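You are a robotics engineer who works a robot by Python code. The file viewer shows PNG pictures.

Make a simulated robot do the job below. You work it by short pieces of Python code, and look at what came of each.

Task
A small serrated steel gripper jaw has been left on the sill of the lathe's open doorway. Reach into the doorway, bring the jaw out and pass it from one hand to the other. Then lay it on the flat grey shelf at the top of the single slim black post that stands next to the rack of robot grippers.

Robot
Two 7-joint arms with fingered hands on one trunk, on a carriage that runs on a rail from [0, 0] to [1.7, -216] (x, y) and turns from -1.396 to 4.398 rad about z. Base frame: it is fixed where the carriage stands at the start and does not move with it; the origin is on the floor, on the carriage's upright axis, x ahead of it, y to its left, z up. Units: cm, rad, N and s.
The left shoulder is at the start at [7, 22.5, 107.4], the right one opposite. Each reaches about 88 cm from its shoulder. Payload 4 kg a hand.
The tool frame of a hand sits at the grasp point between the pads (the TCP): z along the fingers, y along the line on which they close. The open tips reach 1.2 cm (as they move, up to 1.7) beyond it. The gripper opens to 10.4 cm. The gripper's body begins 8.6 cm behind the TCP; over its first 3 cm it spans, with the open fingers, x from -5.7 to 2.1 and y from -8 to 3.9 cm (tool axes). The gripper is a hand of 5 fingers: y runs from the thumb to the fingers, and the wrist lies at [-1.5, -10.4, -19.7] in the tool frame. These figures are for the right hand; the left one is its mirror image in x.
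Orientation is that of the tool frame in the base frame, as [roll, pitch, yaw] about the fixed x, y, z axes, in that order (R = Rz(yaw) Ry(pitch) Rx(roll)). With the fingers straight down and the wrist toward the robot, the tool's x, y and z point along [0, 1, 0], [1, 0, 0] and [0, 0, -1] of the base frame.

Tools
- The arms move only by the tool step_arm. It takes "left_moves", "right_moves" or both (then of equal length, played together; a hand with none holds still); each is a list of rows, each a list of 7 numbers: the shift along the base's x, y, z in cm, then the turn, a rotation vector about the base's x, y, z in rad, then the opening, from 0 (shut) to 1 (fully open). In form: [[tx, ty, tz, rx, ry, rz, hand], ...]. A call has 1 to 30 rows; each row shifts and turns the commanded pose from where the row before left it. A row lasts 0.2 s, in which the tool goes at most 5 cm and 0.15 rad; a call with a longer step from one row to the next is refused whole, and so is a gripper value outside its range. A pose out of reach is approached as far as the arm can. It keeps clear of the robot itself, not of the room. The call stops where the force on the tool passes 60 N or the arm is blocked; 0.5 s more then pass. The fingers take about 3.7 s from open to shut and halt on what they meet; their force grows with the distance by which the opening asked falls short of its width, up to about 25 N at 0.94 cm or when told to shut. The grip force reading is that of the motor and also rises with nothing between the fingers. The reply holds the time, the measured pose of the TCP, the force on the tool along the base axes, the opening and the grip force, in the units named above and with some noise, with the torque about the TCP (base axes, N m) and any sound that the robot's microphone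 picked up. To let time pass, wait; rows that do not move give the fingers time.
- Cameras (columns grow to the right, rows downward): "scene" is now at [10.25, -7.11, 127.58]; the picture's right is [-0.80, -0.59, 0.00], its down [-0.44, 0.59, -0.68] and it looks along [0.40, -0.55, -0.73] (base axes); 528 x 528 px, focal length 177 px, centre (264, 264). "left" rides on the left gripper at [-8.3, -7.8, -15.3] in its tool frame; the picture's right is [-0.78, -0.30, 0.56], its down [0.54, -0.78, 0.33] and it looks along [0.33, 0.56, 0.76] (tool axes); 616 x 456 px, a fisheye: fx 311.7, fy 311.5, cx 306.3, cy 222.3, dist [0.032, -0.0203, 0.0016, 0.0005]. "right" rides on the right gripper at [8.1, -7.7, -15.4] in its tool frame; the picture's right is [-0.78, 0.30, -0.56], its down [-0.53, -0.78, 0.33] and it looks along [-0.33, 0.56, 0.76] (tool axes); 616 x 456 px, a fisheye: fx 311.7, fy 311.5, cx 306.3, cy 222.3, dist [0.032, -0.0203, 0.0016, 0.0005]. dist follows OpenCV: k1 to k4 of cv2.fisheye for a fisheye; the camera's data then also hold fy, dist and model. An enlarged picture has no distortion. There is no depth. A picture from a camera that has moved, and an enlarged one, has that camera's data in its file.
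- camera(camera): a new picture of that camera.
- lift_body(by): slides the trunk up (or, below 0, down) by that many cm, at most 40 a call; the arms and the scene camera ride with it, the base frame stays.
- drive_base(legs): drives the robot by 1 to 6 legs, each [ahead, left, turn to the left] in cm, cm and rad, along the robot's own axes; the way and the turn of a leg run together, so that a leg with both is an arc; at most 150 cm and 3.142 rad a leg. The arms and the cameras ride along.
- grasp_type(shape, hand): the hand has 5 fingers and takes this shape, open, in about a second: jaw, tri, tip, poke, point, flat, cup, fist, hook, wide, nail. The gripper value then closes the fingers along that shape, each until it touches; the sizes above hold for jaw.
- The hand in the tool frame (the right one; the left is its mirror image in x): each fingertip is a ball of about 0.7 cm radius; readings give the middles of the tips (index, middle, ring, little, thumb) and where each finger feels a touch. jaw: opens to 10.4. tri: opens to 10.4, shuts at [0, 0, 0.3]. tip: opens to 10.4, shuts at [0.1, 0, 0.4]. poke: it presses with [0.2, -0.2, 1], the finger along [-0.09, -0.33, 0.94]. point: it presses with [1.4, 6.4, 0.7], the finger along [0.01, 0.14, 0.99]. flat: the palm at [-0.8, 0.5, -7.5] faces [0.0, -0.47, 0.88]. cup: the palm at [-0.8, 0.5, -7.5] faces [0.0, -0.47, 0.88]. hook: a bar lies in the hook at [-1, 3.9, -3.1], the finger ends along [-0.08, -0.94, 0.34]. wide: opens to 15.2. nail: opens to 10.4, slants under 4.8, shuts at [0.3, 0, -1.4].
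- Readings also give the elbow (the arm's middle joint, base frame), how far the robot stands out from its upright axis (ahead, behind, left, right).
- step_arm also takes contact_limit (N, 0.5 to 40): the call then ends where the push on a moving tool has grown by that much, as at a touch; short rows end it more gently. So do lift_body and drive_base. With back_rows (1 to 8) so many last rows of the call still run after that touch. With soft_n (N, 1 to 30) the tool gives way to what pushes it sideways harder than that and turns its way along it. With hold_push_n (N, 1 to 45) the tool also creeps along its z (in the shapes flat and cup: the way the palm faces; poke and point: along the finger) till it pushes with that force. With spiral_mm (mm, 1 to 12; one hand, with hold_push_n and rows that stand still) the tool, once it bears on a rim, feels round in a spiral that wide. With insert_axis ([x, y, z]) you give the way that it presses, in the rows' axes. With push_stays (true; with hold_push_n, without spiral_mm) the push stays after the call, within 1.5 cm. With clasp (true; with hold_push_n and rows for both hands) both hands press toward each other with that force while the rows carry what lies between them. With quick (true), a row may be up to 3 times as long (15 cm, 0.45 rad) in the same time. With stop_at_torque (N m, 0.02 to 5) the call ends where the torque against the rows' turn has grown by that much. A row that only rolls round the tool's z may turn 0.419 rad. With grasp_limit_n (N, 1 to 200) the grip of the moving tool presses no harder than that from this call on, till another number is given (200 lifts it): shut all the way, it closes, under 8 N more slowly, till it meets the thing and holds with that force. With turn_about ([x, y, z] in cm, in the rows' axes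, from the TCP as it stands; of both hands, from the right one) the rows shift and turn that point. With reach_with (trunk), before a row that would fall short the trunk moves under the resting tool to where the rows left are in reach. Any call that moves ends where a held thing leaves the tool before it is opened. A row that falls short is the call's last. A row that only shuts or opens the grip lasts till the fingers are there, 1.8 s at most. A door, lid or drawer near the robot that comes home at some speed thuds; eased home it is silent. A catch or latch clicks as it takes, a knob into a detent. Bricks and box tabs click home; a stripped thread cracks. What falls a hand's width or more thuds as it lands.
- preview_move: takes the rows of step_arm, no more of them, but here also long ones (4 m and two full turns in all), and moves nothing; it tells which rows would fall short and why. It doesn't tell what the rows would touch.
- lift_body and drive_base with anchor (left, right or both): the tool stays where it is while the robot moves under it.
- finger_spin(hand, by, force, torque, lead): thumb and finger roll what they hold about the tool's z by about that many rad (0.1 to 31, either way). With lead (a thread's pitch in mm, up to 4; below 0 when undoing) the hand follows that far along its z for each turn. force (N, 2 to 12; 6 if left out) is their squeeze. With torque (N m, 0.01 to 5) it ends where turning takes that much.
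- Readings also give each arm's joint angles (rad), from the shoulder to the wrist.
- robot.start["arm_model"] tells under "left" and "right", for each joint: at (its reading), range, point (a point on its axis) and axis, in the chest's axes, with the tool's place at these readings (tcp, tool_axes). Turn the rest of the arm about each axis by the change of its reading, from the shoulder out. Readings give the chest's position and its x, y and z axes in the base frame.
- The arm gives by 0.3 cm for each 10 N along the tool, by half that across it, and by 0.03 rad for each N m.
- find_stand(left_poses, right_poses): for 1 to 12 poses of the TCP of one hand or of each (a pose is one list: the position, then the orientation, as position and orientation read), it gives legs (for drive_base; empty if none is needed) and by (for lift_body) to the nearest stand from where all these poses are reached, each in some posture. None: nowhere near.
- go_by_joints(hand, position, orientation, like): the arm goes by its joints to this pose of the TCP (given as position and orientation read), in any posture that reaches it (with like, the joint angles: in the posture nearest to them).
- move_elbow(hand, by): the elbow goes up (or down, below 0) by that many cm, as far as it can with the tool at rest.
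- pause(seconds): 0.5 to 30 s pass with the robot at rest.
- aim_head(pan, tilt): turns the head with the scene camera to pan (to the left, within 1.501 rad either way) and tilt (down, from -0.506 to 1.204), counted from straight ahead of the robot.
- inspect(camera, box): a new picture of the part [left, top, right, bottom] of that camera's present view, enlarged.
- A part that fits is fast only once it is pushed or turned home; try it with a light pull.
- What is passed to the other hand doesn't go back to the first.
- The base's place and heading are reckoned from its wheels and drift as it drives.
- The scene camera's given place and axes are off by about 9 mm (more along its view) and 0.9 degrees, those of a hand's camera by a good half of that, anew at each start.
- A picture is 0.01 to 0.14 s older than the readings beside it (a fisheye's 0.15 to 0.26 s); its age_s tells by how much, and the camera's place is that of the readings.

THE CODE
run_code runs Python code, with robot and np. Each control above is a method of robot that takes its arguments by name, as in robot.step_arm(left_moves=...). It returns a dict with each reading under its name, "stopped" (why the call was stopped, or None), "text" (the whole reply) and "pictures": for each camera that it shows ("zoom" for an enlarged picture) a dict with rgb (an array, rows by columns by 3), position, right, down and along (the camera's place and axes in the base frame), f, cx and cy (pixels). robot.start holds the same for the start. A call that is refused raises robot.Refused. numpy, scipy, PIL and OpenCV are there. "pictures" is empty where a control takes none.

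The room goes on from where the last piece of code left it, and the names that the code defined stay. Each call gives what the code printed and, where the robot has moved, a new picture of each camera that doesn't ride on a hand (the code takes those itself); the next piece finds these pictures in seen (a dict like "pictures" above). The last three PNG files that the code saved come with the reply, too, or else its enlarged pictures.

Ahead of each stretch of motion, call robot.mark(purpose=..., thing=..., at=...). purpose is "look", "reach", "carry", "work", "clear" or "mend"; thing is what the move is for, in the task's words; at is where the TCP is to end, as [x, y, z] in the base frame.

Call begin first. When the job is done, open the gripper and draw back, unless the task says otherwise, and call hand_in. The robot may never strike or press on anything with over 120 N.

Request:
begin()

```text
The code runs in /workdir/runs/start0.
time: 0.0
left_position: [38.3, 45.58, 143.73]
left_orientation: [-3.139, 0.002, 1.573]
left_contact_force: [-0.5, 0.4, 0.4]
left_ft_torque: [0.0, 0.01, 0.03]
left_gripper_width: 10.36
left_grip_force: 0.2
left_shape: jaw
left_fingertips: [[-0.64, 5.84, 0.34], [1.13, 5.88, 0.39], [2.77, 5.98, 0.06], [4.33, 5.71, -1.89], [-0.04, -5.87, 0.17]]
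left_joint angles: [-0.143, 2.56, 0.738, 0.553, 2.18, -1.943, -0.185]
left_elbow: [12.61, 39.91, 136.06]
right_position: [37.92, 5.03, 140.14]
right_orientation: [3.141, 0.0, 1.571]
right_contact_force: [1.1, -0.4, 0.2]
right_ft_torque: [0.02, 0.03, 0.0]
right_gripper_width: 10.36
right_grip_force: 0.1
right_shape: jaw
right_fingertips: [[0.55, 5.8, 0.23], [-1.1, 5.91, 0.36], [-2.83, 5.91, 0.0], [-4.33, 5.78, -1.83], [0.05, -5.82, 0.18]]
right_joint angles: [2.684, -0.045, -1.365, 0.822, -1.325, 2.011, -2.171]
right_elbow: [21.68, -18.8, 138.11]
trunk travel left (down, up): [-56.9, 37.1]
robot x, y, heading: [0.28, -0.25, 0.001]
stands out: [45.9, 22.8, 51.9, 238.1]
chest position: [-0.07, -0.09, 107.43]
chest axes: [[1.0, 0.0, 0.0], [0.0, 1.0, 0.0], [0.0, 0.0, 1.0]]
head pan, tilt: [-0.934, 0.822]
at 0 s; pictures: scene
```

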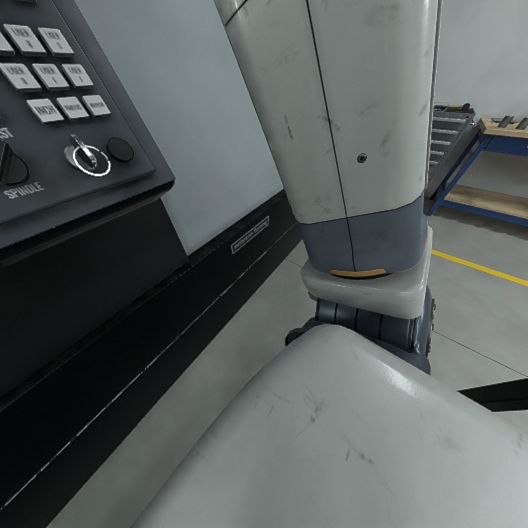

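```python
from PIL import Image
import json
print({k:v for k,v in robot.start.items() if k not in('pictures','text')})
def save(p,name,scale=1):
    im=Image.fromarray(p['rgb'])
    if scale!=1: im=im.resize((int(im.width*scale),int(im.height*scale)),Image.LANCZOS)
    im.save(name)
def info(p): return {k:(np.round(v,3).tolist() if not isinstance(v,str) else v) for k,v in p.items() if k!='rgb'}
for c in ['left','right','scene']:
    r=robot.camera(camera=c); p=r['pictures'][c]; save(p,c+'.png',1.5); print(c,info(p))
```

```text
{'stopped': None, 'time': 0.0, 'left_position': [38.3, 45.58, 143.73], 'left_orientation': [-3.139, 0.002, 1.573], 'left_contact_force': [-0.5, 0.4, 0.4], 'left_ft_torque': [0.0, 0.01, 0.03], 'left_gripper_width': 10.36, 'left_grip_force': 0.2, 'left_shape': 'jaw', 'left_fingertips': [[-0.64, 5.84, 0.34], [1.13, 5.88, 0.39], [2.77, 5.98, 0.06], [4.33, 5.71, -1.89], [-0.04, -5.87, 0.17]], 'left_joint angles': [-0.143, 2.56, 0.738, 0.553, 2.18, -1.943, -0.185], 'left_elbow': [12.61, 39.91, 136.06], 'right_position': [37.92, 5.03, 140.14], 'right_orientation': [3.141, 0.0, 1.571], 'right_contact_force': [1.1, -0.4, 0.2], 'right_ft_torque': [0.02, 0.03, 0.0], 'right_gripper_width': 10.36, 'right_grip_force': 0.1, 'right_shape': 'jaw', 'right_fingertips': [[0.55, 5.8, 0.23], [-1.1, 5.91, 0.36], [-2.83, 5.91, 0.0], [-4.33, 5.78, -1.83], [0.05, -5.82, 0.18]], 'right_joint angles': [2.684, -0.045, -1.365, 0.822, -1.325, 2.011, -2.171], 'right_elbow': [21.68, -18.8, 138.11], 'trunk travel left (down, up)': [-56.9, 37.1], 'robot x, y, heading': [0.28, -0.25, 0.001], 'stands out': [45.9, 22.8, 51.9, 238.1], 'chest position': [-0.07, -0.09, 107.43], 'chest axes': [[1.0, 0.0, 0.0], [0.0, 1.0, 0.0], [0.0, 0.0, 1.0]], 'head pan, tilt': [-0.934, 0.822], 'arm_model':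 {'left': {'at': [-0.14242, 2.55987, 0.73862, 0.55257, 2.18079, -1.94203, -0.18413], 'range': [[-1.15192, 2.96706], [-0.40143, 2.56563], [-2.56563, 2.56563], [0.03491, 2.51327], [-2.86234, 2.86234], [-2.00713, 2.00713], [-3.00197, 3.00197]], 'point': [[7.0, 15.5, 0.0], [7.0, 22.5, 0.0], [8.21, 28.1, 8.44], [12.6, 40.05, 28.64], [16.64, 43.36, 37.68], [27.8, 47.11, 55.98], [31.11, 47.11, 51.59]], 'axis': [[0.0, -1.0, 0.0], [0.9899, 0.0, -0.142], [-0.1186, -0.5494, -0.8271], [0.6087, 0.6178, -0.4977], [-0.5127, -0.1725, -0.8411], [0.1476, -0.9827, 0.1115], [-0.6022, 0.0002, 0.7983]], 'slides': [False, False, False, False, False, False, False], 'tcp': [38.25, 45.6, 36.26], 'tool_axes': [[-0.0014, 1.0, -0.0013], [1.0, 0.0014, 0.0005], [0.0005, -0.0013, -1.0]]}, 'right': {'at': [2.68432, -0.04555, -1.36555, 0.82153, -1.32558, 2.00992, -2.17067], 'range': [[-1.15192, 2.96706], [-0.40143, 2.56563], [-2.56563, 2.56563], [0.03491, 2.51327], [-2.86234, 2.86234], [-2.00713, 2.00713], [-3.00197, 3.00197]], 'point': [[7.0, -15.5, 0.0], [7.0, -22.5, 0.0], [11.5, -22.04, 9.14], [21.59, -19.0, 30.57], [24.07, -12.61, 38.45], [27.38, 3.65, 52.53], [30.69, 3.65, 48.13]], 'axis': [[0.0, -1.0, 0.0], [0.8972, 0.0, -0.4416], [0.4411, 0.0456, 0.8963], [-0.8743, -0.2036, 0.4406], [0.1521, 0.7471, 0.6471], [-0.6594, 0.5644, -0.4966], [0.6017, 0.0002, -0.7987]], 'slides': [False, False, False, False, False, False, False], 'tcp': [37.82, 5.15, 32.8], 'tool_axes': [[-0.0002, 1.0, 0.0001], [1.0, 0.0002, -0.0002], [-0.0002, 0.0001, -1.0]]}}}
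left {'position': [30.41, 37.36, 159.07], 'right': [-0.294, -0.778, -0.556], 'down': [-0.777, 0.533, -0.335], 'along': [0.557, 0.334, -0.761], 'f': 311.7, 'cx': 306.3, 'cy': 222.3, 'fy': 311.5, 'dist': [0.032, -0.02, 0.002, 0.0], 'model': 'fisheye', 'age_s': 0.252}
right {'position': [30.06, 13.15, 155.44], 'right': [0.297, -0.776, 0.557], 'down': [-0.778, -0.535, -0.33], 'along': [0.554, -0.335, -0.762], 'f': 311.7, 'cx': 306.3, 'cy': 222.3, 'fy': 311.5, 'dist': [0.032, -0.02, 0.002, 0.0], 'model': 'fisheye', 'age_s': 0.23}
scene {'position': [10.25, -7.11, 127.58], 'right': [-0.804, -0.595, 0.0], 'down': [-0.436, 0.589, -0.68], 'along': [0.405, -0.547, -0.733], 'f': 176.9, 'cx': 264.0, 'cy': 264.0, 'age_s': 0.086}
at 0 s; pictures: left.png, right.png, scene.png
```

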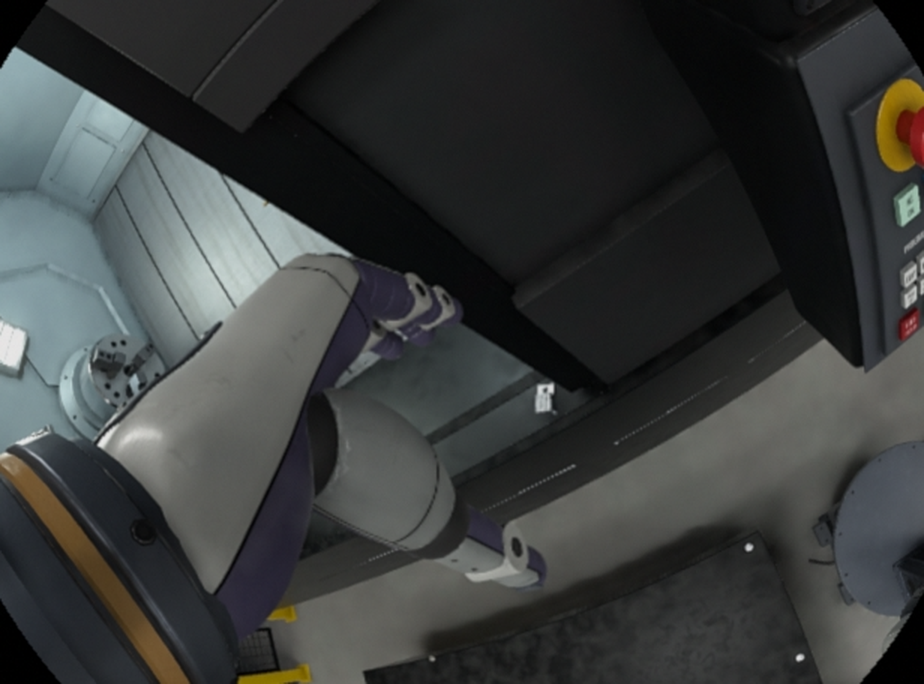

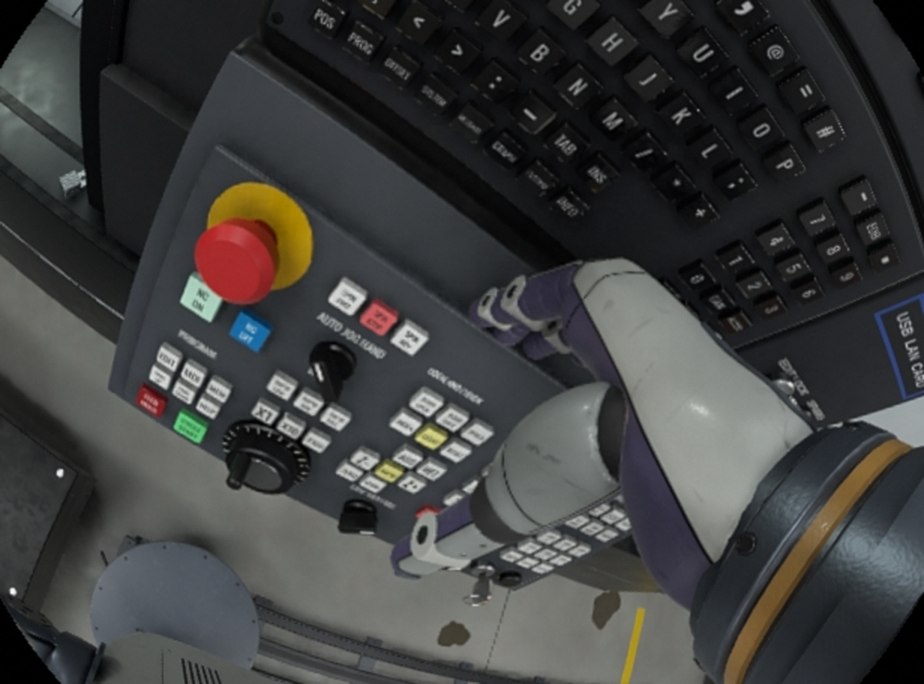

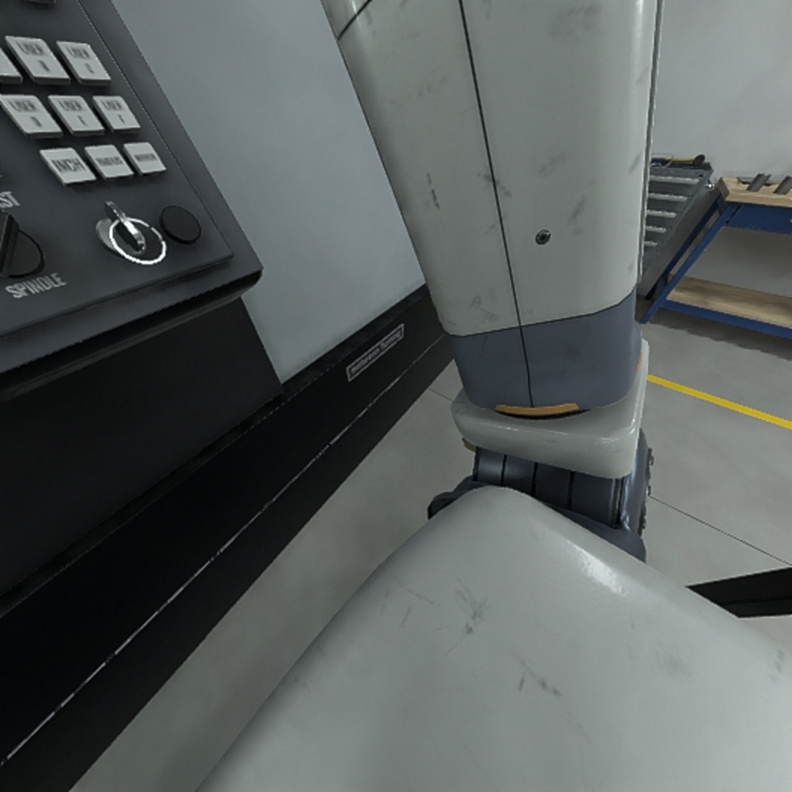

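```python
import cv2
from scipy.spatial.transform import Rotation as Rot
def ray(p,u,v):
    if p.get('model')=='fisheye':
        K=np.array([[p['f'],0,p['cx']],[0,p['fy'],p['cy']],[0,0,1.]])
        xd=(u-p['cx'])/p['f']; yd=(v-p['cy'])/p['fy']; td=np.hypot(xd,yd); th=td; k=p['dist']
        for i in range(20):
            th=td/(1+k[0]*th**2+k[1]*th**4+k[2]*th**6+k[3]*th**8)
        c=np.array([np.sin(th)*xd/max(td,1e-9),np.sin(th)*yd/max(td,1e-9),np.cos(th)])
    else:
        c=np.array([(u-p['cx'])/p['f'],(v-p['cy'])/p.get('fy',p['f']),1.])
    d=c[0]*np.array(p['right'])+c[1]*np.array(p['down'])+c[2]*np.array(p['along'])
    return np.array(p['position'],float),d/np.linalg.norm(d)
def proj(p,X):
    d=np.array(X,float)-np.array(p['position']); c=np.array([d@np.array(p['right']),d@np.array(p['down']),d@np.array(p['along'])])
    if p.get('model')=='fisheye':
        r=np.hypot(c[0],c[1]); th=np.arctan2(r,c[2]);k=p['dist']; td=th*(1+k[0]*th**2+k[1]*th**4+k[2]*th**6+k[3]*th**8)
        return np.array([p['cx']+p['f']*td*c[0]/r,p['cy']+p['fy']*td*c[1]/r])
    return np.array([p['cx']+p['f']*c[0]/c[2],p['cy']+p.get('fy',p['f'])*c[1]/c[2]])
def tri(*rs):
    A=np.zeros((3,3));b=np.zeros(3)
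    for o,d in rs:
        M=np.eye(3)-np.outer(d,d);A+=M;b+=M@o
    X=np.linalg.solve(A,b)
    return X,[round(float(np.linalg.norm(np.cross(X-o,d))),2) for o,d in rs]
def onplane(p,u,v,val,ax=2):
    o,d=ray(p,u,v); return o+d*(val-o[ax])/d[ax]
L0=robot.camera(camera='left')['pictures']['left'];R0=robot.camera(camera='right')['pictures']['right'];S0=robot.camera(camera='scene')['pictures']['scene']
print(tri(ray(L0,544/1.5,398/1.5),ray(R0,73/1.5,182/1.5)))
zl0=robot.inspect(camera='left',box=[323,225,403,305])['pictures']['zoom'];save(zl0,'zl.png');print(info(zl0),zl0['rgb'].shape)
zr0=robot.inspect(camera='right',box=[10,82,90,162])['pictures']['zoom'];save(zr0,'zr.png');print(info(zr0))
```

```text
(array([65.40710359, 61.05973357, 77.91923217]), [0.11, 0.11])
{'position': [30.41, 37.36, 159.07], 'right': [-0.294, -0.778, -0.556], 'down': [-0.777, 0.533, -0.335], 'along': [0.557, 0.334, -0.761], 'f': 2252.9, 'cx': -120.9, 'cy': -16.8, 'age_s': 0.252} (616, 616, 3)
{'position': [30.06, 13.15, 155.44], 'right': [0.297, -0.776, 0.557], 'down': [-0.778, -0.535, -0.33], 'along': [0.554, -0.335, -0.762], 'f': 880.4, 'cx': 1348.3, 'cy': 729.3, 'age_s': 0.23}
at 0 s; pictures: zl.png, zr.png
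```

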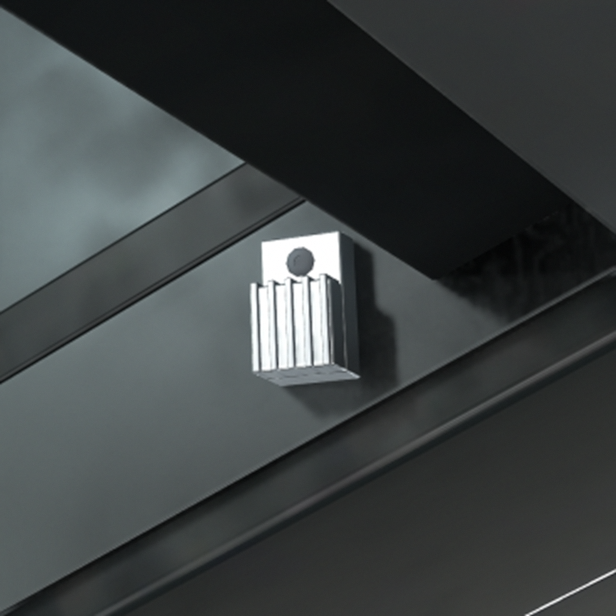

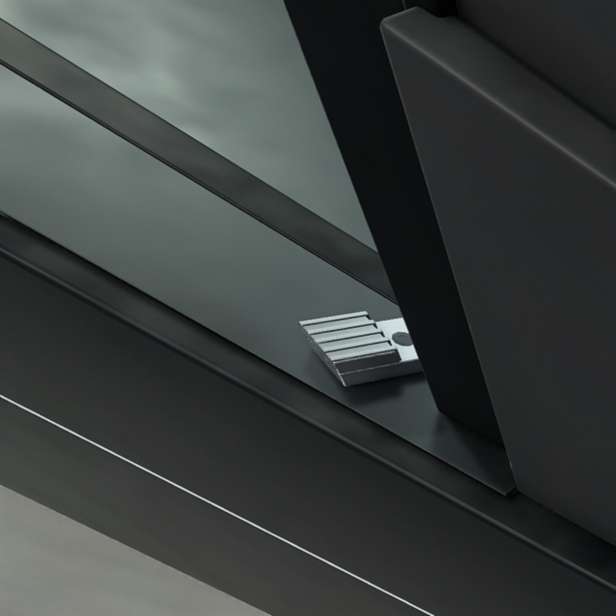

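```python
robot.mark(purpose='look',thing='gripper jaw on the sill of the lathe doorway',at=[65,61,78])
r=robot.aim_head(pan=0.95,tilt=0.45);print(r['text'])
S1=robot.camera(camera='scene')['pictures']['scene'];save(S1,'s1.png',2);print(info(S1));print(proj(S1,[65.4,61,78]))
```

```text
time: 2.3
left_position: [38.3, 45.58, 143.73]
left_orientation: [-3.139, 0.002, 1.573]
left_contact_force: [0.7, 0.6, -0.3]
left_ft_torque: [0.01, 0.03, -0.01]
left_gripper_width: 10.36
left_grip_force: 0.0
left_shape: jaw
left_fingertips: [[-0.64, 5.84, 0.34], [1.13, 5.88, 0.39], [2.77, 5.98, 0.06], [4.33, 5.71, -1.89], [-0.04, -5.87, 0.17]]
left_joint angles: [-0.143, 2.56, 0.738, 0.553, 2.182, -1.943, -0.185]
left_elbow: [12.61, 39.91, 136.06]
right_position: [37.91, 5.03, 140.14]
right_orientation: [3.141, 0.0, 1.571]
right_contact_force: [1.0, -1.1, -0.7]
right_ft_torque: [0.0, -0.03, 0.0]
right_gripper_width: 10.36
right_grip_force: 0.0
right_shape: jaw
right_fingertips: [[0.55, 5.8, 0.23], [-1.1, 5.91, 0.36], [-2.83, 5.91, 0.0], [-4.33, 5.78, -1.83], [0.05, -5.82, 0.18]]
right_joint angles: [2.684, -0.045, -1.365, 0.822, -1.325, 2.011, -2.171]
right_elbow: [21.68, -18.8, 138.11]
trunk travel left (down, up): [-56.9, 37.1]
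robot x, y, heading: [0.28, -0.25, 0.001]
stands out: [45.9, 22.8, 51.9, 238.1]
chest position: [-0.07, -0.09, 107.43]
chest axes: [[1.0, 0.0, 0.0], [0.0, 1.0, 0.0], [0.0, 0.0, 1.0]]
head pan, tilt: [0.948, 0.45]
{'position': [11.03, 8.39, 131.19], 'right': [0.813, -0.583, 0.0], 'down': [-0.253, -0.353, -0.9], 'along': [0.525, 0.732, -0.435], 'f': 176.9, 'cx': 264.0, 'cy': 264.0, 'age_s': 0.08}
[290.51657375 294.4768468 ]
at 2 s; pictures: scene, s1.png
```

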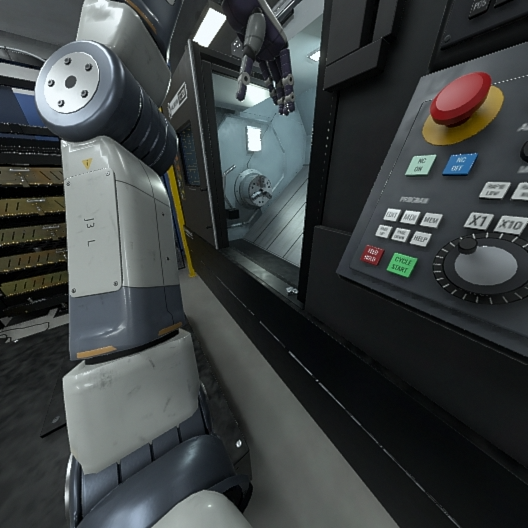

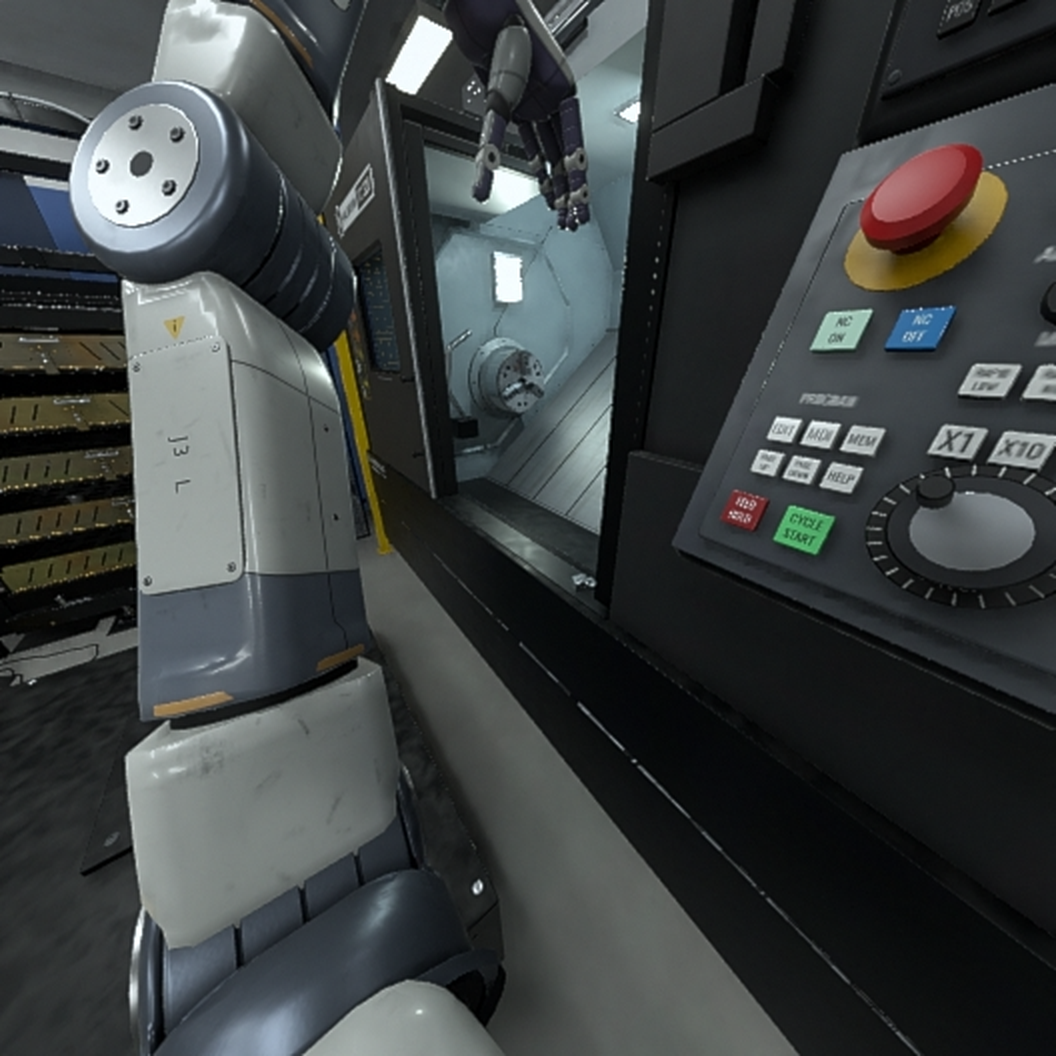

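```python
zs1=robot.inspect(camera='scene',box=[261,260,321,320])['pictures']['zoom'];save(zs1,'zs1.png',1.6);print(info(zs1),zs1['rgb'].shape)
zs1b=robot.inspect(camera='scene',box=[190,190,370,370])['pictures']['zoom'];save(zs1b,'zs1b.png',1.6)
zl1=robot.inspect(camera='left',box=[240,150,460,370])['pictures']['zoom'];save(zl1,'zl1.png',1.5)
```

```text
{'position': [11.03, 8.39, 131.19], 'right': [0.813, -0.583, 0.0], 'down': [-0.253, -0.353, -0.9], 'along': [0.525, 0.732, -0.435], 'f': 1557.1, 'cx': 26.4, 'cy': 35.2, 'age_s': 0.08} (528, 528, 3)
at 2 s; pictures: zs1.png, zs1b.png, zl1.png
```

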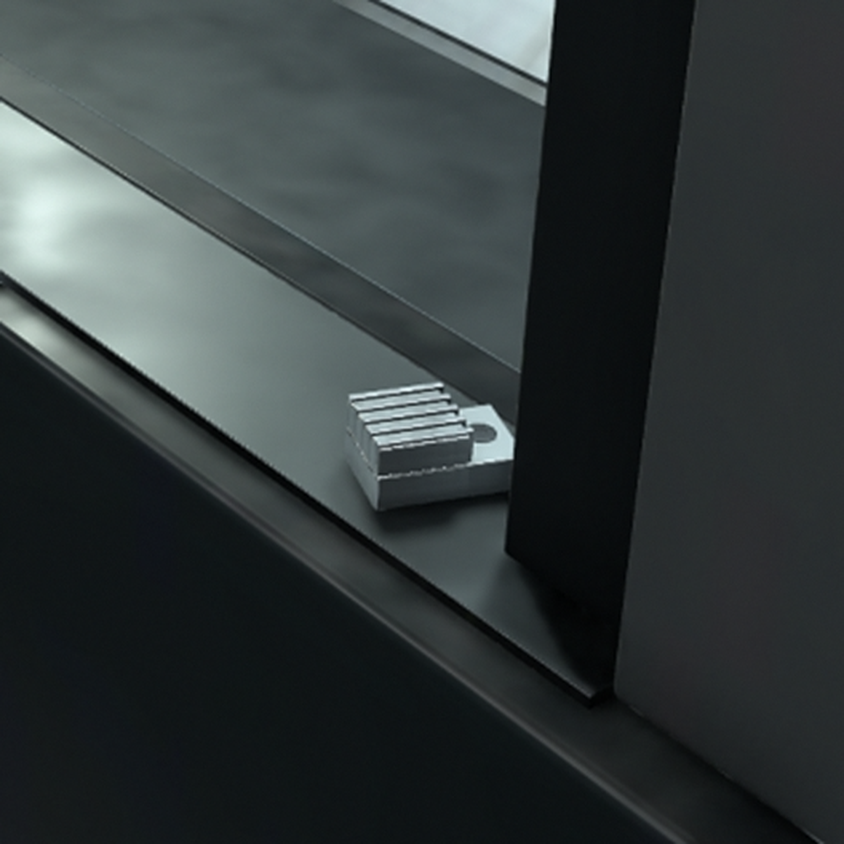

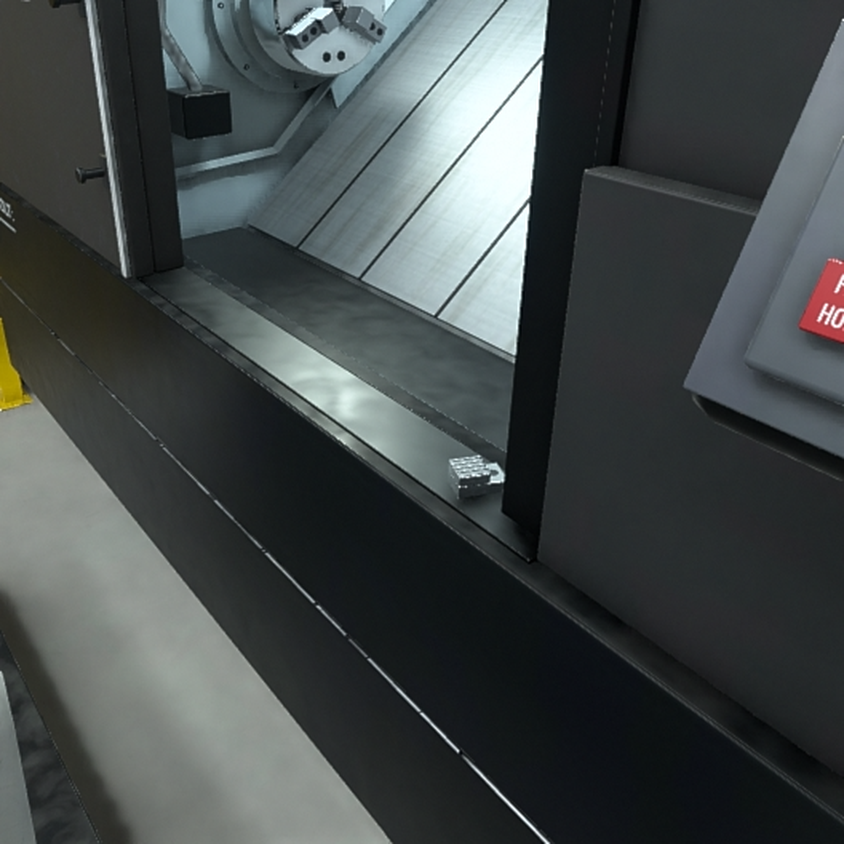

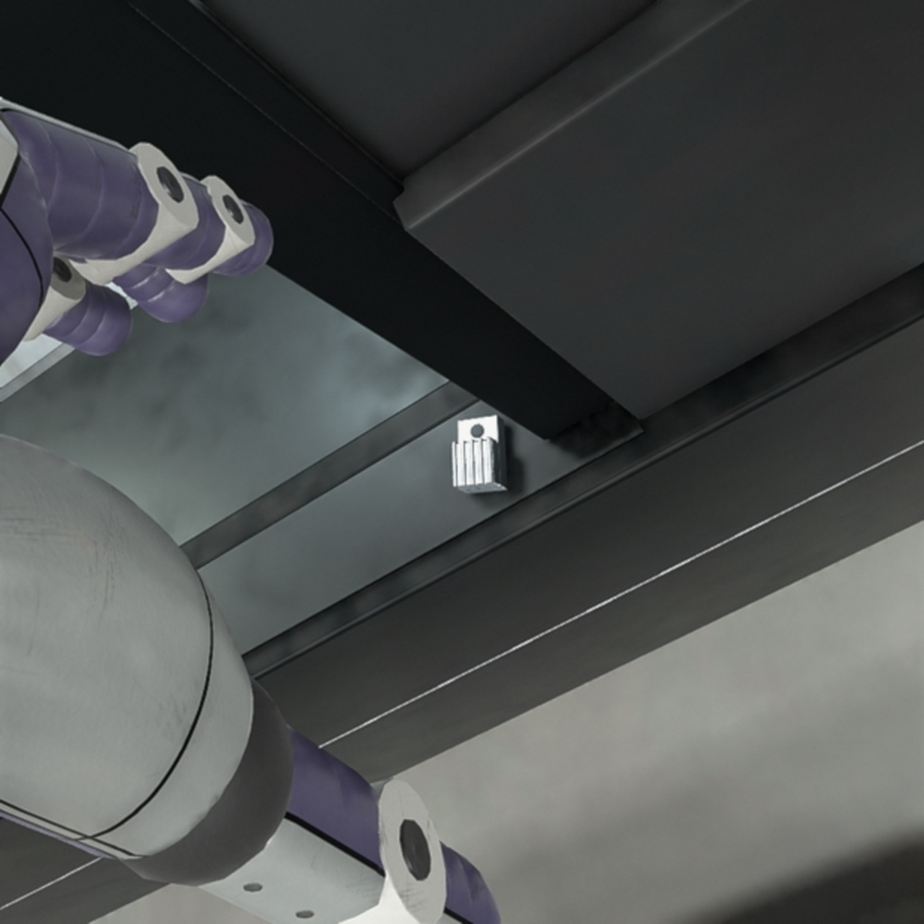

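```python
s=1.6
pts={'hole':[(zl0,300,262),(zr0,402,339),(zs1,483/s,433/s)],
'botcorner':[(zl0,360,378),(zr0,346,387),(zs1,379/s,511/s)],
'topfar':[(zl0,251,371),(zr0,301,322),(zs1,349/s,396/s)],
'topfar2':[(zl0,250,284),(zr0,366,312),(zs1,441/s,383/s)],
'jambfoot':[(zl0,436,280),(zr0,440,411),(zs1,506/s,551/s)],
'sillcorner':[(zl1,643/1.5,431/1.5),(zr0,506,493),(zs1,592/s,696/s)],
'paneltop':[(zl1,405/1.5,226/1.5),(zr0,383,22),(zs1b,584/s,172/s)]}
for k,v in pts.items():
    rs=[ray(*a) for a in v]
    print(k,tri(*rs),tri(rs[0],rs[1])[0],tri(rs[0],rs[2])[0])
```

```text
hole (array([65.66508148, 58.71603763, 81.13293384]), [0.65, 0.46, 0.46]) [66.99385783 60.20899441 77.74546749] [65.62359009 58.88130874 81.33039758]
botcorner (array([61.143712  , 58.96359759, 79.57042092]), [0.67, 0.49, 0.44]) [62.32484366 60.49537091 76.00878432] [61.04876378 59.11814378 79.81809433]
topfar (array([62.43082443, 61.96782509, 82.12097773]), [0.63, 0.57, 0.38]) [63.8180136  63.7106001  78.40036205] [62.29707931 62.13001531 82.41685308]
topfar2 (array([65.40342278, 60.52857104, 82.29779477]), [0.65, 0.55, 0.41]) [66.904741   62.21118478 78.61220438] [65.29159528 60.6970434  82.56929234]
jambfoot (array([62.9974373 , 54.68935071, 79.67751028]), [0.67, 0.49, 0.42]) [64.22868202 55.9817056  76.23263287] [62.8539106  54.83428337 79.95252949]
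sillcorner (array([60.18914176, 48.25298018, 79.38870873]), [0.69, 0.37, 0.44]) [61.0498336  49.13700292 76.56625374] [60.0262912  48.35283856 79.63410148]
paneltop (array([ 60.88339504,  47.92795815, 115.68931126]), [0.61, 0.66, 0.43]) [ 62.42857869  49.09907807 113.27522242] [ 60.72357639  48.14449834 116.00146279]
at 2 s; pictures: none, as the robot has not moved
```

```python
robot.mark(purpose='look',thing='slim black post with the grey shelf next to the rack of robot grippers',at=[-50,-150,100])
r=robot.aim_head(pan=-1.5,tilt=0.3)
S2=robot.camera(camera='scene')['pictures']['scene'];save(S2,'s2.png',2);print(info(S2))
```

```text
{'position': [5.75, -10.54, 132.77], 'right': [-0.998, -0.071, 0.0], 'down': [-0.021, 0.294, -0.956], 'along': [0.068, -0.953, -0.294], 'f': 176.9, 'cx': 264.0, 'cy': 264.0, 'age_s': 0.077}
at 5 s; pictures: scene, s2.png
```

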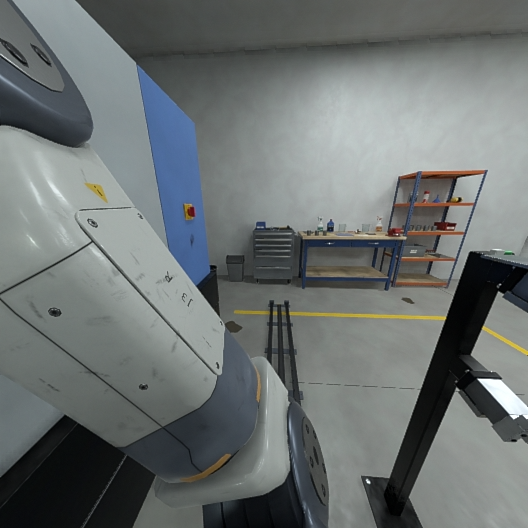

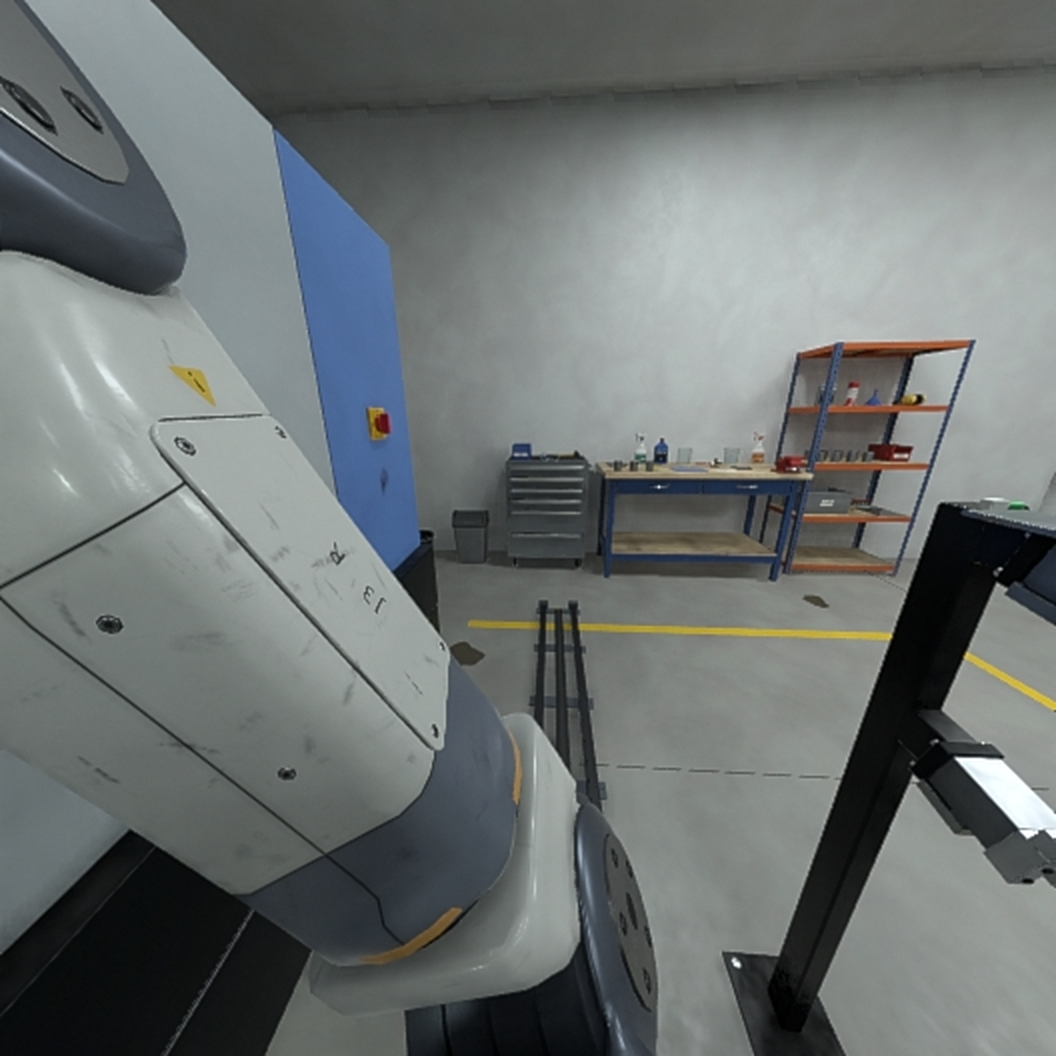

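```python
print('rack post foot',onplane(S2,396,508,0), onplane(S2,362,476,0))
for k,v in {'estop':[(S1,920/2,195/2),(R0,235/1.5,262/1.5)],
 'panel LL':[(S1,672/2,546/2),(R0,109/1.5,388/1.5),(L0,866/1.5,369/1.5)],
 'panel UL':[(S1,843/2,153/2),(R0,236/1.5,52/1.5),(L0,798/1.5,58/1.5)],
 'cycle':[(S1,805/2,530/2),(R0,191/1.5,427/1.5)],
 'knob':[(S1,935/2,490/2),(R0,234/1.5,482/1.5)],
 'box':[(S1,648/2,180/2),(L0,243/1.5,131/1.5)]}.items():
    print(k,tri(*[ray(*a) for a in v]))
AM=robot.start['arm_model']
def fk(side,q,full=False):
    m=AM[side];R=np.eye(3);t=np.zeros(3);P=[];A=[]
    for i in range(7):
        ax=np.array(m['axis'][i]);ax=ax/np.linalg.norm(ax);p=np.array(m['point'][i])
        P.append(R@p+t);A.append(R@ax)
        Ri=Rot.from_rotvec(ax*(q[i]-m['at'][i])).as_matrix()
        t=t+R@(p-Ri@p);R=R@Ri
    T=np.array(m['tool_axes']).T
    pos=R@np.array(m['tcp'])+t
    return (pos,R@T,np.array(P),np.array(A)) if full else (pos,R@T)
for sd in ['left','right']:
    pos,R,P,A=fk(sd,r[sd+'_joint angles'],True);print(sd,pos,np.round(R,2),[np.round(np.linalg.norm(P[i]-P[j]),1) for i,j in[(1,3),(3,5)]],R.T@(P[5]-pos),R.T@A[6])
    pos,R,P,A=fk(sd,[0,0,0,0,0,0,0],True);print(np.round(pos,1),np.round(R,2),np.round(P,1),np.round(A,2))
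pv=robot.preview_move(left_moves=[[18,18,-50,0,0,-0.45,0.7],[8,-4,-13,0,0,0,0.7]]);print(pv)
```

```text
rack post foot [-52.32431801 -60.01173963   0.        ] [-41.26817715 -69.59616148   0.        ]
estop (array([ 39.23968119,  15.6874642 , 138.20499161]), [0.2, 0.2])
panel LL (array([ 34.76559372,  22.05942791, 117.36370894]), [0.3, 0.28, 0.53])
panel UL (array([ 45.23000262,  21.81906986, 142.20069548]), [0.72, 0.44, 0.79])
cycle (array([ 35.26977825,  14.29884219, 121.97952951]), [0.19, 0.19])
knob (array([ 33.02703483,  10.17154084, 126.15078968]), [0.32, 0.32])
box (array([ 58.92370818,  49.28997116, 151.61960084]), [0.59, 0.59])
left [38.25770679 45.57689493 36.22313923] [[ 0.  1. -0.]
 [ 1. -0. -0.]
 [-0. -0. -1.]] [np.float64(34.1), np.float64(32.1)] [  1.49899512 -10.43802523 -19.72718858] [ 5.29019106e-06 -6.01822305e-01 -7.98630203e-01]
[  3.4  21.  -88. ] [[ 0.   0.8 -0.6]
 [ 1.  -0.  -0. ]
 [-0.  -0.6 -0.8]] [[  7.   15.5   0. ]
 [  7.   22.5   0. ]
 [  7.   22.5 -10.2]
 [  9.   22.5 -34. ]
 [  7.   22.5 -44.2]
 [  7.   22.5 -66. ]
 [  7.   22.5 -71.5]] [[ 0. -1.  0.]
 [ 1.  0. -0.]
 [ 0. -0.  1.]
 [-0. -1. -0.]
 [ 0. -0.  1.]
 [-0. -1.  0.]
 [ 0.  0.  1.]]
right [37.79845272  5.12266901 32.78924686] [[-0.  1. -0.]
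 [ 1.  0. -0.]
 [-0. -0. -1.]] [np.float64(34.1), np.float64(32.1)] [ -1.49594025 -10.44424571 -19.72806222] [-2.10003715e-07  6.01870427e-01  7.98593807e-01]
[  3.5 -21.  -88. ] [[ 0.   0.8 -0.6]
 [ 1.  -0.   0. ]
 [ 0.  -0.6 -0.8]] [[  7.  -15.5   0. ]
 [  7.  -22.5   0. ]
 [  7.  -22.5 -10.2]
 [  9.  -22.5 -34. ]
 [  7.  -22.5 -44.2]
 [  7.  -22.5 -66. ]
 [  7.  -22.5 -71.5]] [[ 0. -1.  0.]
 [-1.  0.  0.]
 [-0.  0. -1.]
 [-0. -1. -0.]
 [-0.  0. -1.]
 [-0. -1. -0.]
 [-0.  0. -1.]]
{'stopped': None, 'text': 'left hand would fall short: row 2 (row 2: joint 1, 5 at its end (1 is at the shoulder); short by 7.4 cm and 0.0 rad; another posture of the arm reaches the last pose; with reach_with the robot looks for a place from which the rows are in reach)\nleft fingertips at the last pose, as now bent (base frame): [[69.2, 56.5, 80.4], [70.0, 58.0, 80.3], [70.9, 59.5, 80.7], [71.3, 61.0, 82.6], [58.9, 62.1, 80.5]]', 'left hand would fall short': 'row 2 (row 2: joint 1, 5 at its end (1 is at the shoulder); short by 7.4 cm and 0.0 rad; another posture of the arm reaches the last pose; with reach_with the robot looks for a place from which the rows are in reach)', 'left fingertips at the last pose, as now bent (base frame)': [[69.2, 56.5, 80.4], [70.0, 58.0, 80.3], [70.9, 59.5, 80.7], [71.3, 61.0, 82.6], [58.9, 62.1, 80.5]], 'pictures': {}}
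at 5 s; pictures: scene
```

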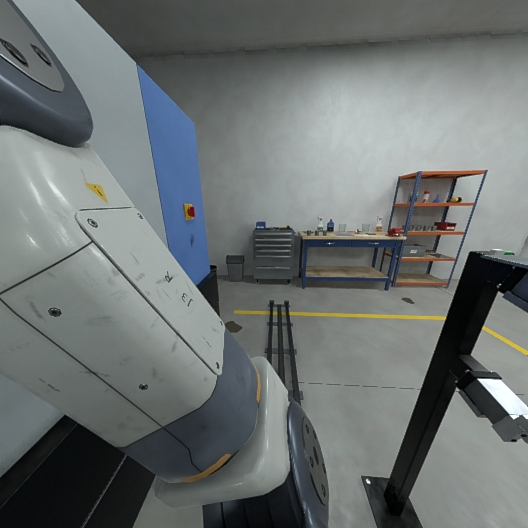

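```python
robot.mark(purpose='look',thing='slim black post with the grey shelf next to the rack of robot grippers',at=[-50,50,100])
r=robot.aim_head(pan=1.5,tilt=0.45)
S3=robot.camera(camera='scene')['pictures']['scene'];save(S3,'s3.png',2);print(info(S3))
o,d=ray(S2,478,253);print(o+d*(-52-o[0])/d[0])
```

```text
{'position': [5.75, 10.3, 131.18], 'right': [0.997, -0.073, 0.0], 'down': [-0.032, -0.435, -0.9], 'along': [0.065, 0.898, -0.436], 'f': 176.9, 'cx': 264.0, 'cy': 264.0, 'age_s': 0.078}
[-52.         -64.21050672 120.83626683]
at 8 s; pictures: scene, s3.png
```

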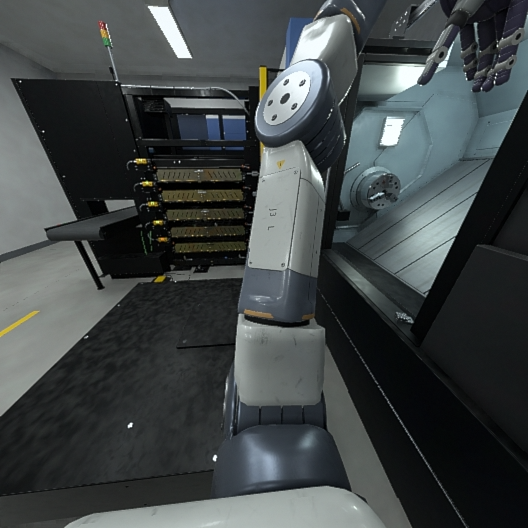

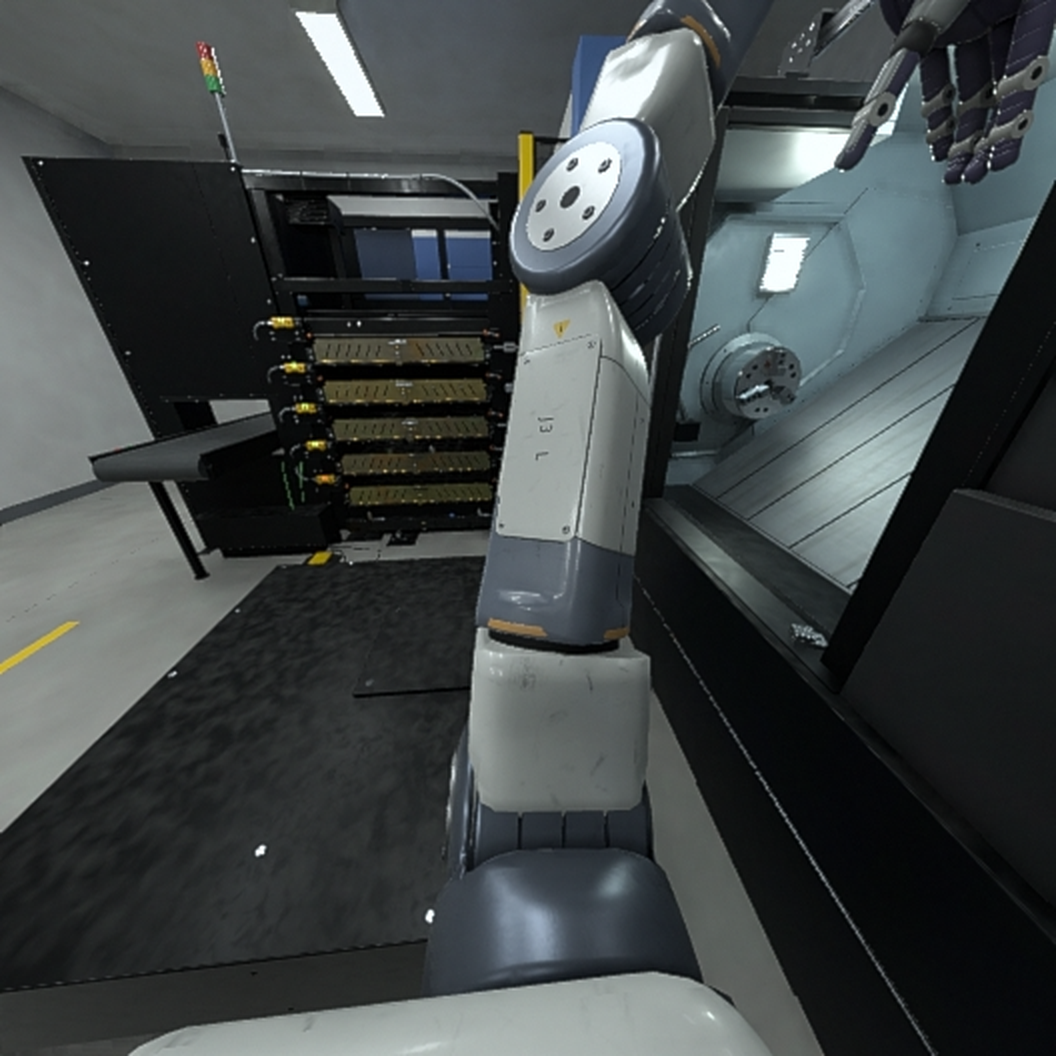

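```python
from scipy.optimize import least_squares
np.set_printoptions(precision=3,suppress=True,linewidth=160)
Z=np.array([0,0,1.])
def Rz(h): return Rot.from_rotvec([0,0,h]).as_matrix()
def toolR(y,z):
    z=np.array(z,float);z/=np.linalg.norm(z);y=np.array(y,float);y=y-z*(y@z);y/=np.linalg.norm(y)
    return np.c_[np.cross(y,z),y,z]
def rpy(R): return Rot.from_matrix(R).as_euler('xyz').tolist()
def Rof(o): return Rot.from_euler('xyz',o).as_matrix()
def ik(side,pos,R,h,c,q0,w=0.02):
    lo,hi=np.array(AM[side]['range']).T
    pc=Rz(h).T@(np.array(pos)-c);Rc=Rz(h).T@R;q0=np.clip(q0,lo+1e-3,hi-1e-3)
    def f(q):
        p,Rq=fk(side,q);return np.r_[p-pc,20*Rot.from_matrix(Rq@Rc.T).as_rotvec(),w*(q-q0)]
    s=least_squares(f,q0,bounds=(lo,hi),max_nfev=60);return s.x,np.linalg.norm(s.fun[:6])
def allik(side,pos,R,h,c,n=30,seed=0):
    lo,hi=np.array(AM[side]['range']).T;rg=np.random.default_rng(seed);out=[]
    for i in range(n):
        q,e=ik(side,pos,R,h,c,rg.uniform(lo,hi))
        if e<0.1:
            P=fk(side,q,True)[2];out.append((q,Rz(h)@P[3]+c,np.min(np.r_[q-lo,hi-q])))
    return sorted(out,key=lambda a:a[1][2])
ang=np.radians(-26);a=np.array([np.cos(ang),np.sin(ang),0]);b=np.cross(Z,a)
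t=np.radians(60);Rg=toolR(b,a*np.sin(t)-Z*np.cos(t));c0=np.array([0,0,107.4])
for q,e,m in allik('right',[63,60.5,80.5],Rg,1.5,c0): print(q,e,round(m,2))
print(robot.preview_move(right_moves=[[-11,-3,2,0,0,0,1]])['text'])
```

```text
[ 0.829  0.047  0.529  1.061 -1.207 -0.976 -0.324] [27.388 31.31  85.765] 0.45
[0.845 0.022 0.58  1.061 1.891 0.947 2.805] [26.658 31.7   86.1  ] 0.2
[ 0.767  0.469 -0.243  1.061 -0.563 -1.329 -0.012] [39.441 26.862 86.753] 0.68
[ 0.774  0.492 -0.288  1.061 -0.527 -1.342  0.01 ] [40.053 26.73  87.118] 0.67
[ 0.831  0.604 -0.537  1.061 -0.337 -1.396  0.131] [42.95  26.28  89.432] 0.61
[ 0.837  0.612 -0.555  1.061  2.818  1.399 -3.002] [43.132 26.269 89.624] 0.0
[ 1.03   0.757 -1.05   1.061  0.008 -1.434  0.36 ] [46.58  26.486 94.921] 0.57
[ 1.299 -0.221  1.591  1.062 -2.358 -0.416 -0.14 ] [19.741 38.057 98.325] 0.18
[ 1.299 -0.221  1.591  1.061  0.783  0.415  3.002] [19.745 38.061 98.337] 0.0
[ 1.316 -0.22   1.624  1.062 -2.416 -0.403 -0.107] [19.769 38.192 98.812] 0.18
[ 1.261  0.805 -1.517  1.061 -2.862  1.408 -2.601] [47.702 27.524 99.88 ] 0.0
[ 1.359 -0.216  1.71   1.062 -2.579 -0.376 -0.012] [ 19.914  38.509 100.07 ] 0.19
[ 1.375 -0.214  1.74   1.062 -2.642 -0.368  0.027] [ 19.992  38.613 100.521] 0.19
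[ 1.518  0.768 -2.031  1.061 -2.575  1.327 -2.418] [ 47.019  29.366 105.163] 0.29
[ 1.538 -0.158  2.072  1.062  2.862 -0.347  0.541] [ 21.72   39.359 105.312] 0.0
[ 1.568  0.747 -2.139  1.061 -2.512  1.302 -2.38 ] [ 46.601  29.854 106.251] 0.35
[ 1.57  -0.139  2.143  1.061 -0.443  0.362 -2.495] [ 22.305  39.421 106.287] 0.26
[ 1.613 -0.108  2.242  1.061 -0.655  0.391 -2.365] [ 23.235  39.443 107.591] 0.29
[ 1.638  0.708 -2.302  1.062  0.727 -1.259  0.818] [ 45.762  30.66  107.864] 0.26
[ 1.633 -0.092  2.29   1.062  2.391 -0.408  0.831] [ 23.732  39.426 108.198] 0.28
[ 1.733  0.62  -2.566  1.062  0.897 -1.17   0.908] [ 43.763  32.177 110.317] 0.0
[ 1.733  0.024  2.566  1.062  1.946 -0.543  1.031] [ 27.231  38.955 111.238] 0.0
every row is in reach
right fingertips at the last pose, as now bent (base frame): [[32.6, 2.7, 141.9], [32.7, 1.0, 141.8], [32.7, -0.7, 142.2], [32.5, -2.2, 144.1], [20.9, 2.1, 142.0]]
at 8 s; pictures: scene
```

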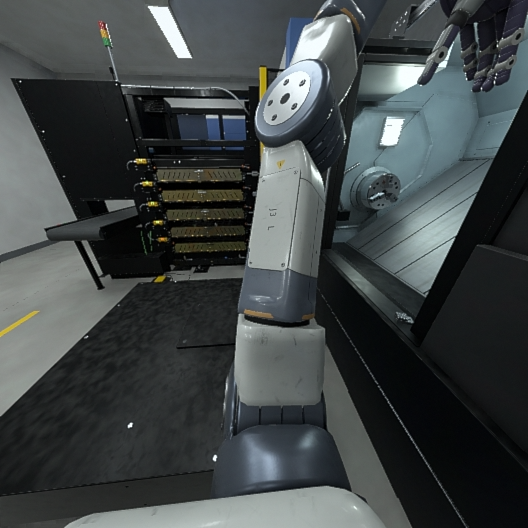

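```python
def show(r,keys=('position','orientation','contact_force','ft_torque','gripper_width','grip_force','joint angles','elbow'),sides=('left','right')):
    global st
    st=r
    print('stopped:',r['stopped'],'t',r.get('time'))
    for sd in sides: print(sd,{k:r.get(sd+'_'+k) for k in keys})
    print({k:v for k,v in r.items() if k not in('text','pictures','stopped','time','chest axes') and not any(k==sd+'_'+kk for sd in('left','right') for kk in ('position','orientation','contact_force','ft_torque','gripper_width','grip_force','joint angles','elbow','shape','fingertips'))})
robot.mark(purpose='reach',thing='gripper jaw (right hand back from the control panel, to turn toward the doorway)',at=[28,2,142])
r=robot.step_arm(right_moves=[[-2,-0.5,0.3,0,0,0,1],[-3,-1,0.7,0,0,0,1],[-3,-1,0.7,0,0,0,1],[-2,-0.5,0.3,0,0,0,1]]);show(r)
```

```text
stopped: None t 9.1
left {'position': [38.29, 45.58, 143.73], 'orientation': [-3.139, 0.002, 1.573], 'contact_force': [0.2, 0.1, 0.2], 'ft_torque': [0.01, -0.03, 0.02], 'gripper_width': 10.36, 'grip_force': 0.0, 'joint angles': [-0.141, 2.559, 0.738, 0.557, 2.18, -1.941, -0.182], 'elbow': [12.4, 40.09, 136.01]}
right {'position': [27.7, 2.16, 142.25], 'orientation': [3.141, 0.0, 1.571], 'contact_force': [0.1, -0.7, -0.3], 'ft_torque': [0.01, -0.01, -0.01], 'gripper_width': 10.36, 'grip_force': 0.1, 'joint angles': [2.946, 0.079, -1.555, 0.979, -0.965, 2.007, -2.096], 'elbow': [13.64, -23.12, 140.95]}
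{"right joints allow a turn about the tool's z of": [0.0, -1.396], 'trunk travel left (down, up)': [-56.9, 37.1], 'robot x, y, heading': [0.28, -0.25, 0.001], 'stands out': [45.9, 22.8, 51.9, 238.1], 'chest position': [-0.08, -0.08, 107.47], 'head pan, tilt': [1.497, 0.45]}
at 9 s; pictures: scene
```

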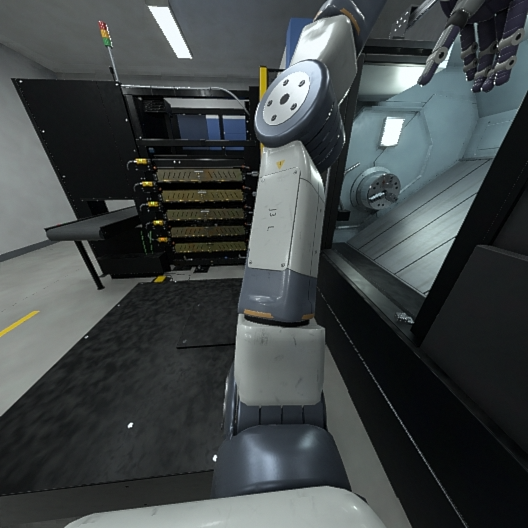

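```python
R1=robot.camera(camera='right')['pictures']['right']
zs3=robot.inspect(camera='scene',box=[374,288,434,348])['pictures']['zoom']
robot.mark(purpose='reach',thing='gripper jaw on the sill (turn the carriage so the right arm faces the doorway)',at=[55,64,88])
r=robot.drive_base(legs=[[0,0,0.9]]);show(r)
S4=robot.camera(camera='scene')['pictures']['scene'];save(S4,'s4.png',2);print(info(S4))
R2=robot.camera(camera='right')['pictures']['right'];save(R2,'r2.png',1.5)
```

```text
stopped: None t 12.0
left {'position': [-12.46, 58.16, 143.84], 'orientation': [3.141, 0.002, 2.48], 'contact_force': [0.0, -0.2, -0.8], 'ft_torque': [0.0, 0.03, -0.01], 'gripper_width': 10.36, 'grip_force': 0.0, 'joint angles': [-0.141, 2.559, 0.738, 0.557, 2.18, -1.941, -0.182], 'elbow': [-24.0, 34.71, 136.21]}
right {'position': [15.39, 23.2, 142.27], 'orientation': [-3.141, 0.0, 2.48], 'contact_force': [0.2, 0.2, 0.6], 'ft_torque': [-0.03, -0.01, 0.01], 'gripper_width': 10.36, 'grip_force': 0.1, 'joint angles': [2.946, 0.079, -1.555, 0.977, -0.965, 2.009, -2.096], 'elbow': [26.47, -3.55, 140.7]}
{'trunk travel left (down, up)': [-57.0, 37.0], 'robot x, y, heading': [0.26, 0.0, 0.911], 'stands out': [45.9, 194.4, 51.8, 157.7], 'chest position': [-0.04, -0.09, 107.47], 'head pan, tilt': [1.497, 0.45]}
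{'position': [-4.57, 10.86, 131.22], 'right': [0.67, 0.742, -0.0], 'down': [0.323, -0.292, -0.9], 'along': [-0.668, 0.604, -0.436], 'f': 176.9, 'cx': 264.0, 'cy': 264.0, 'age_s': 0.089}
at 12 s; pictures: scene, s4.png, r2.png
```

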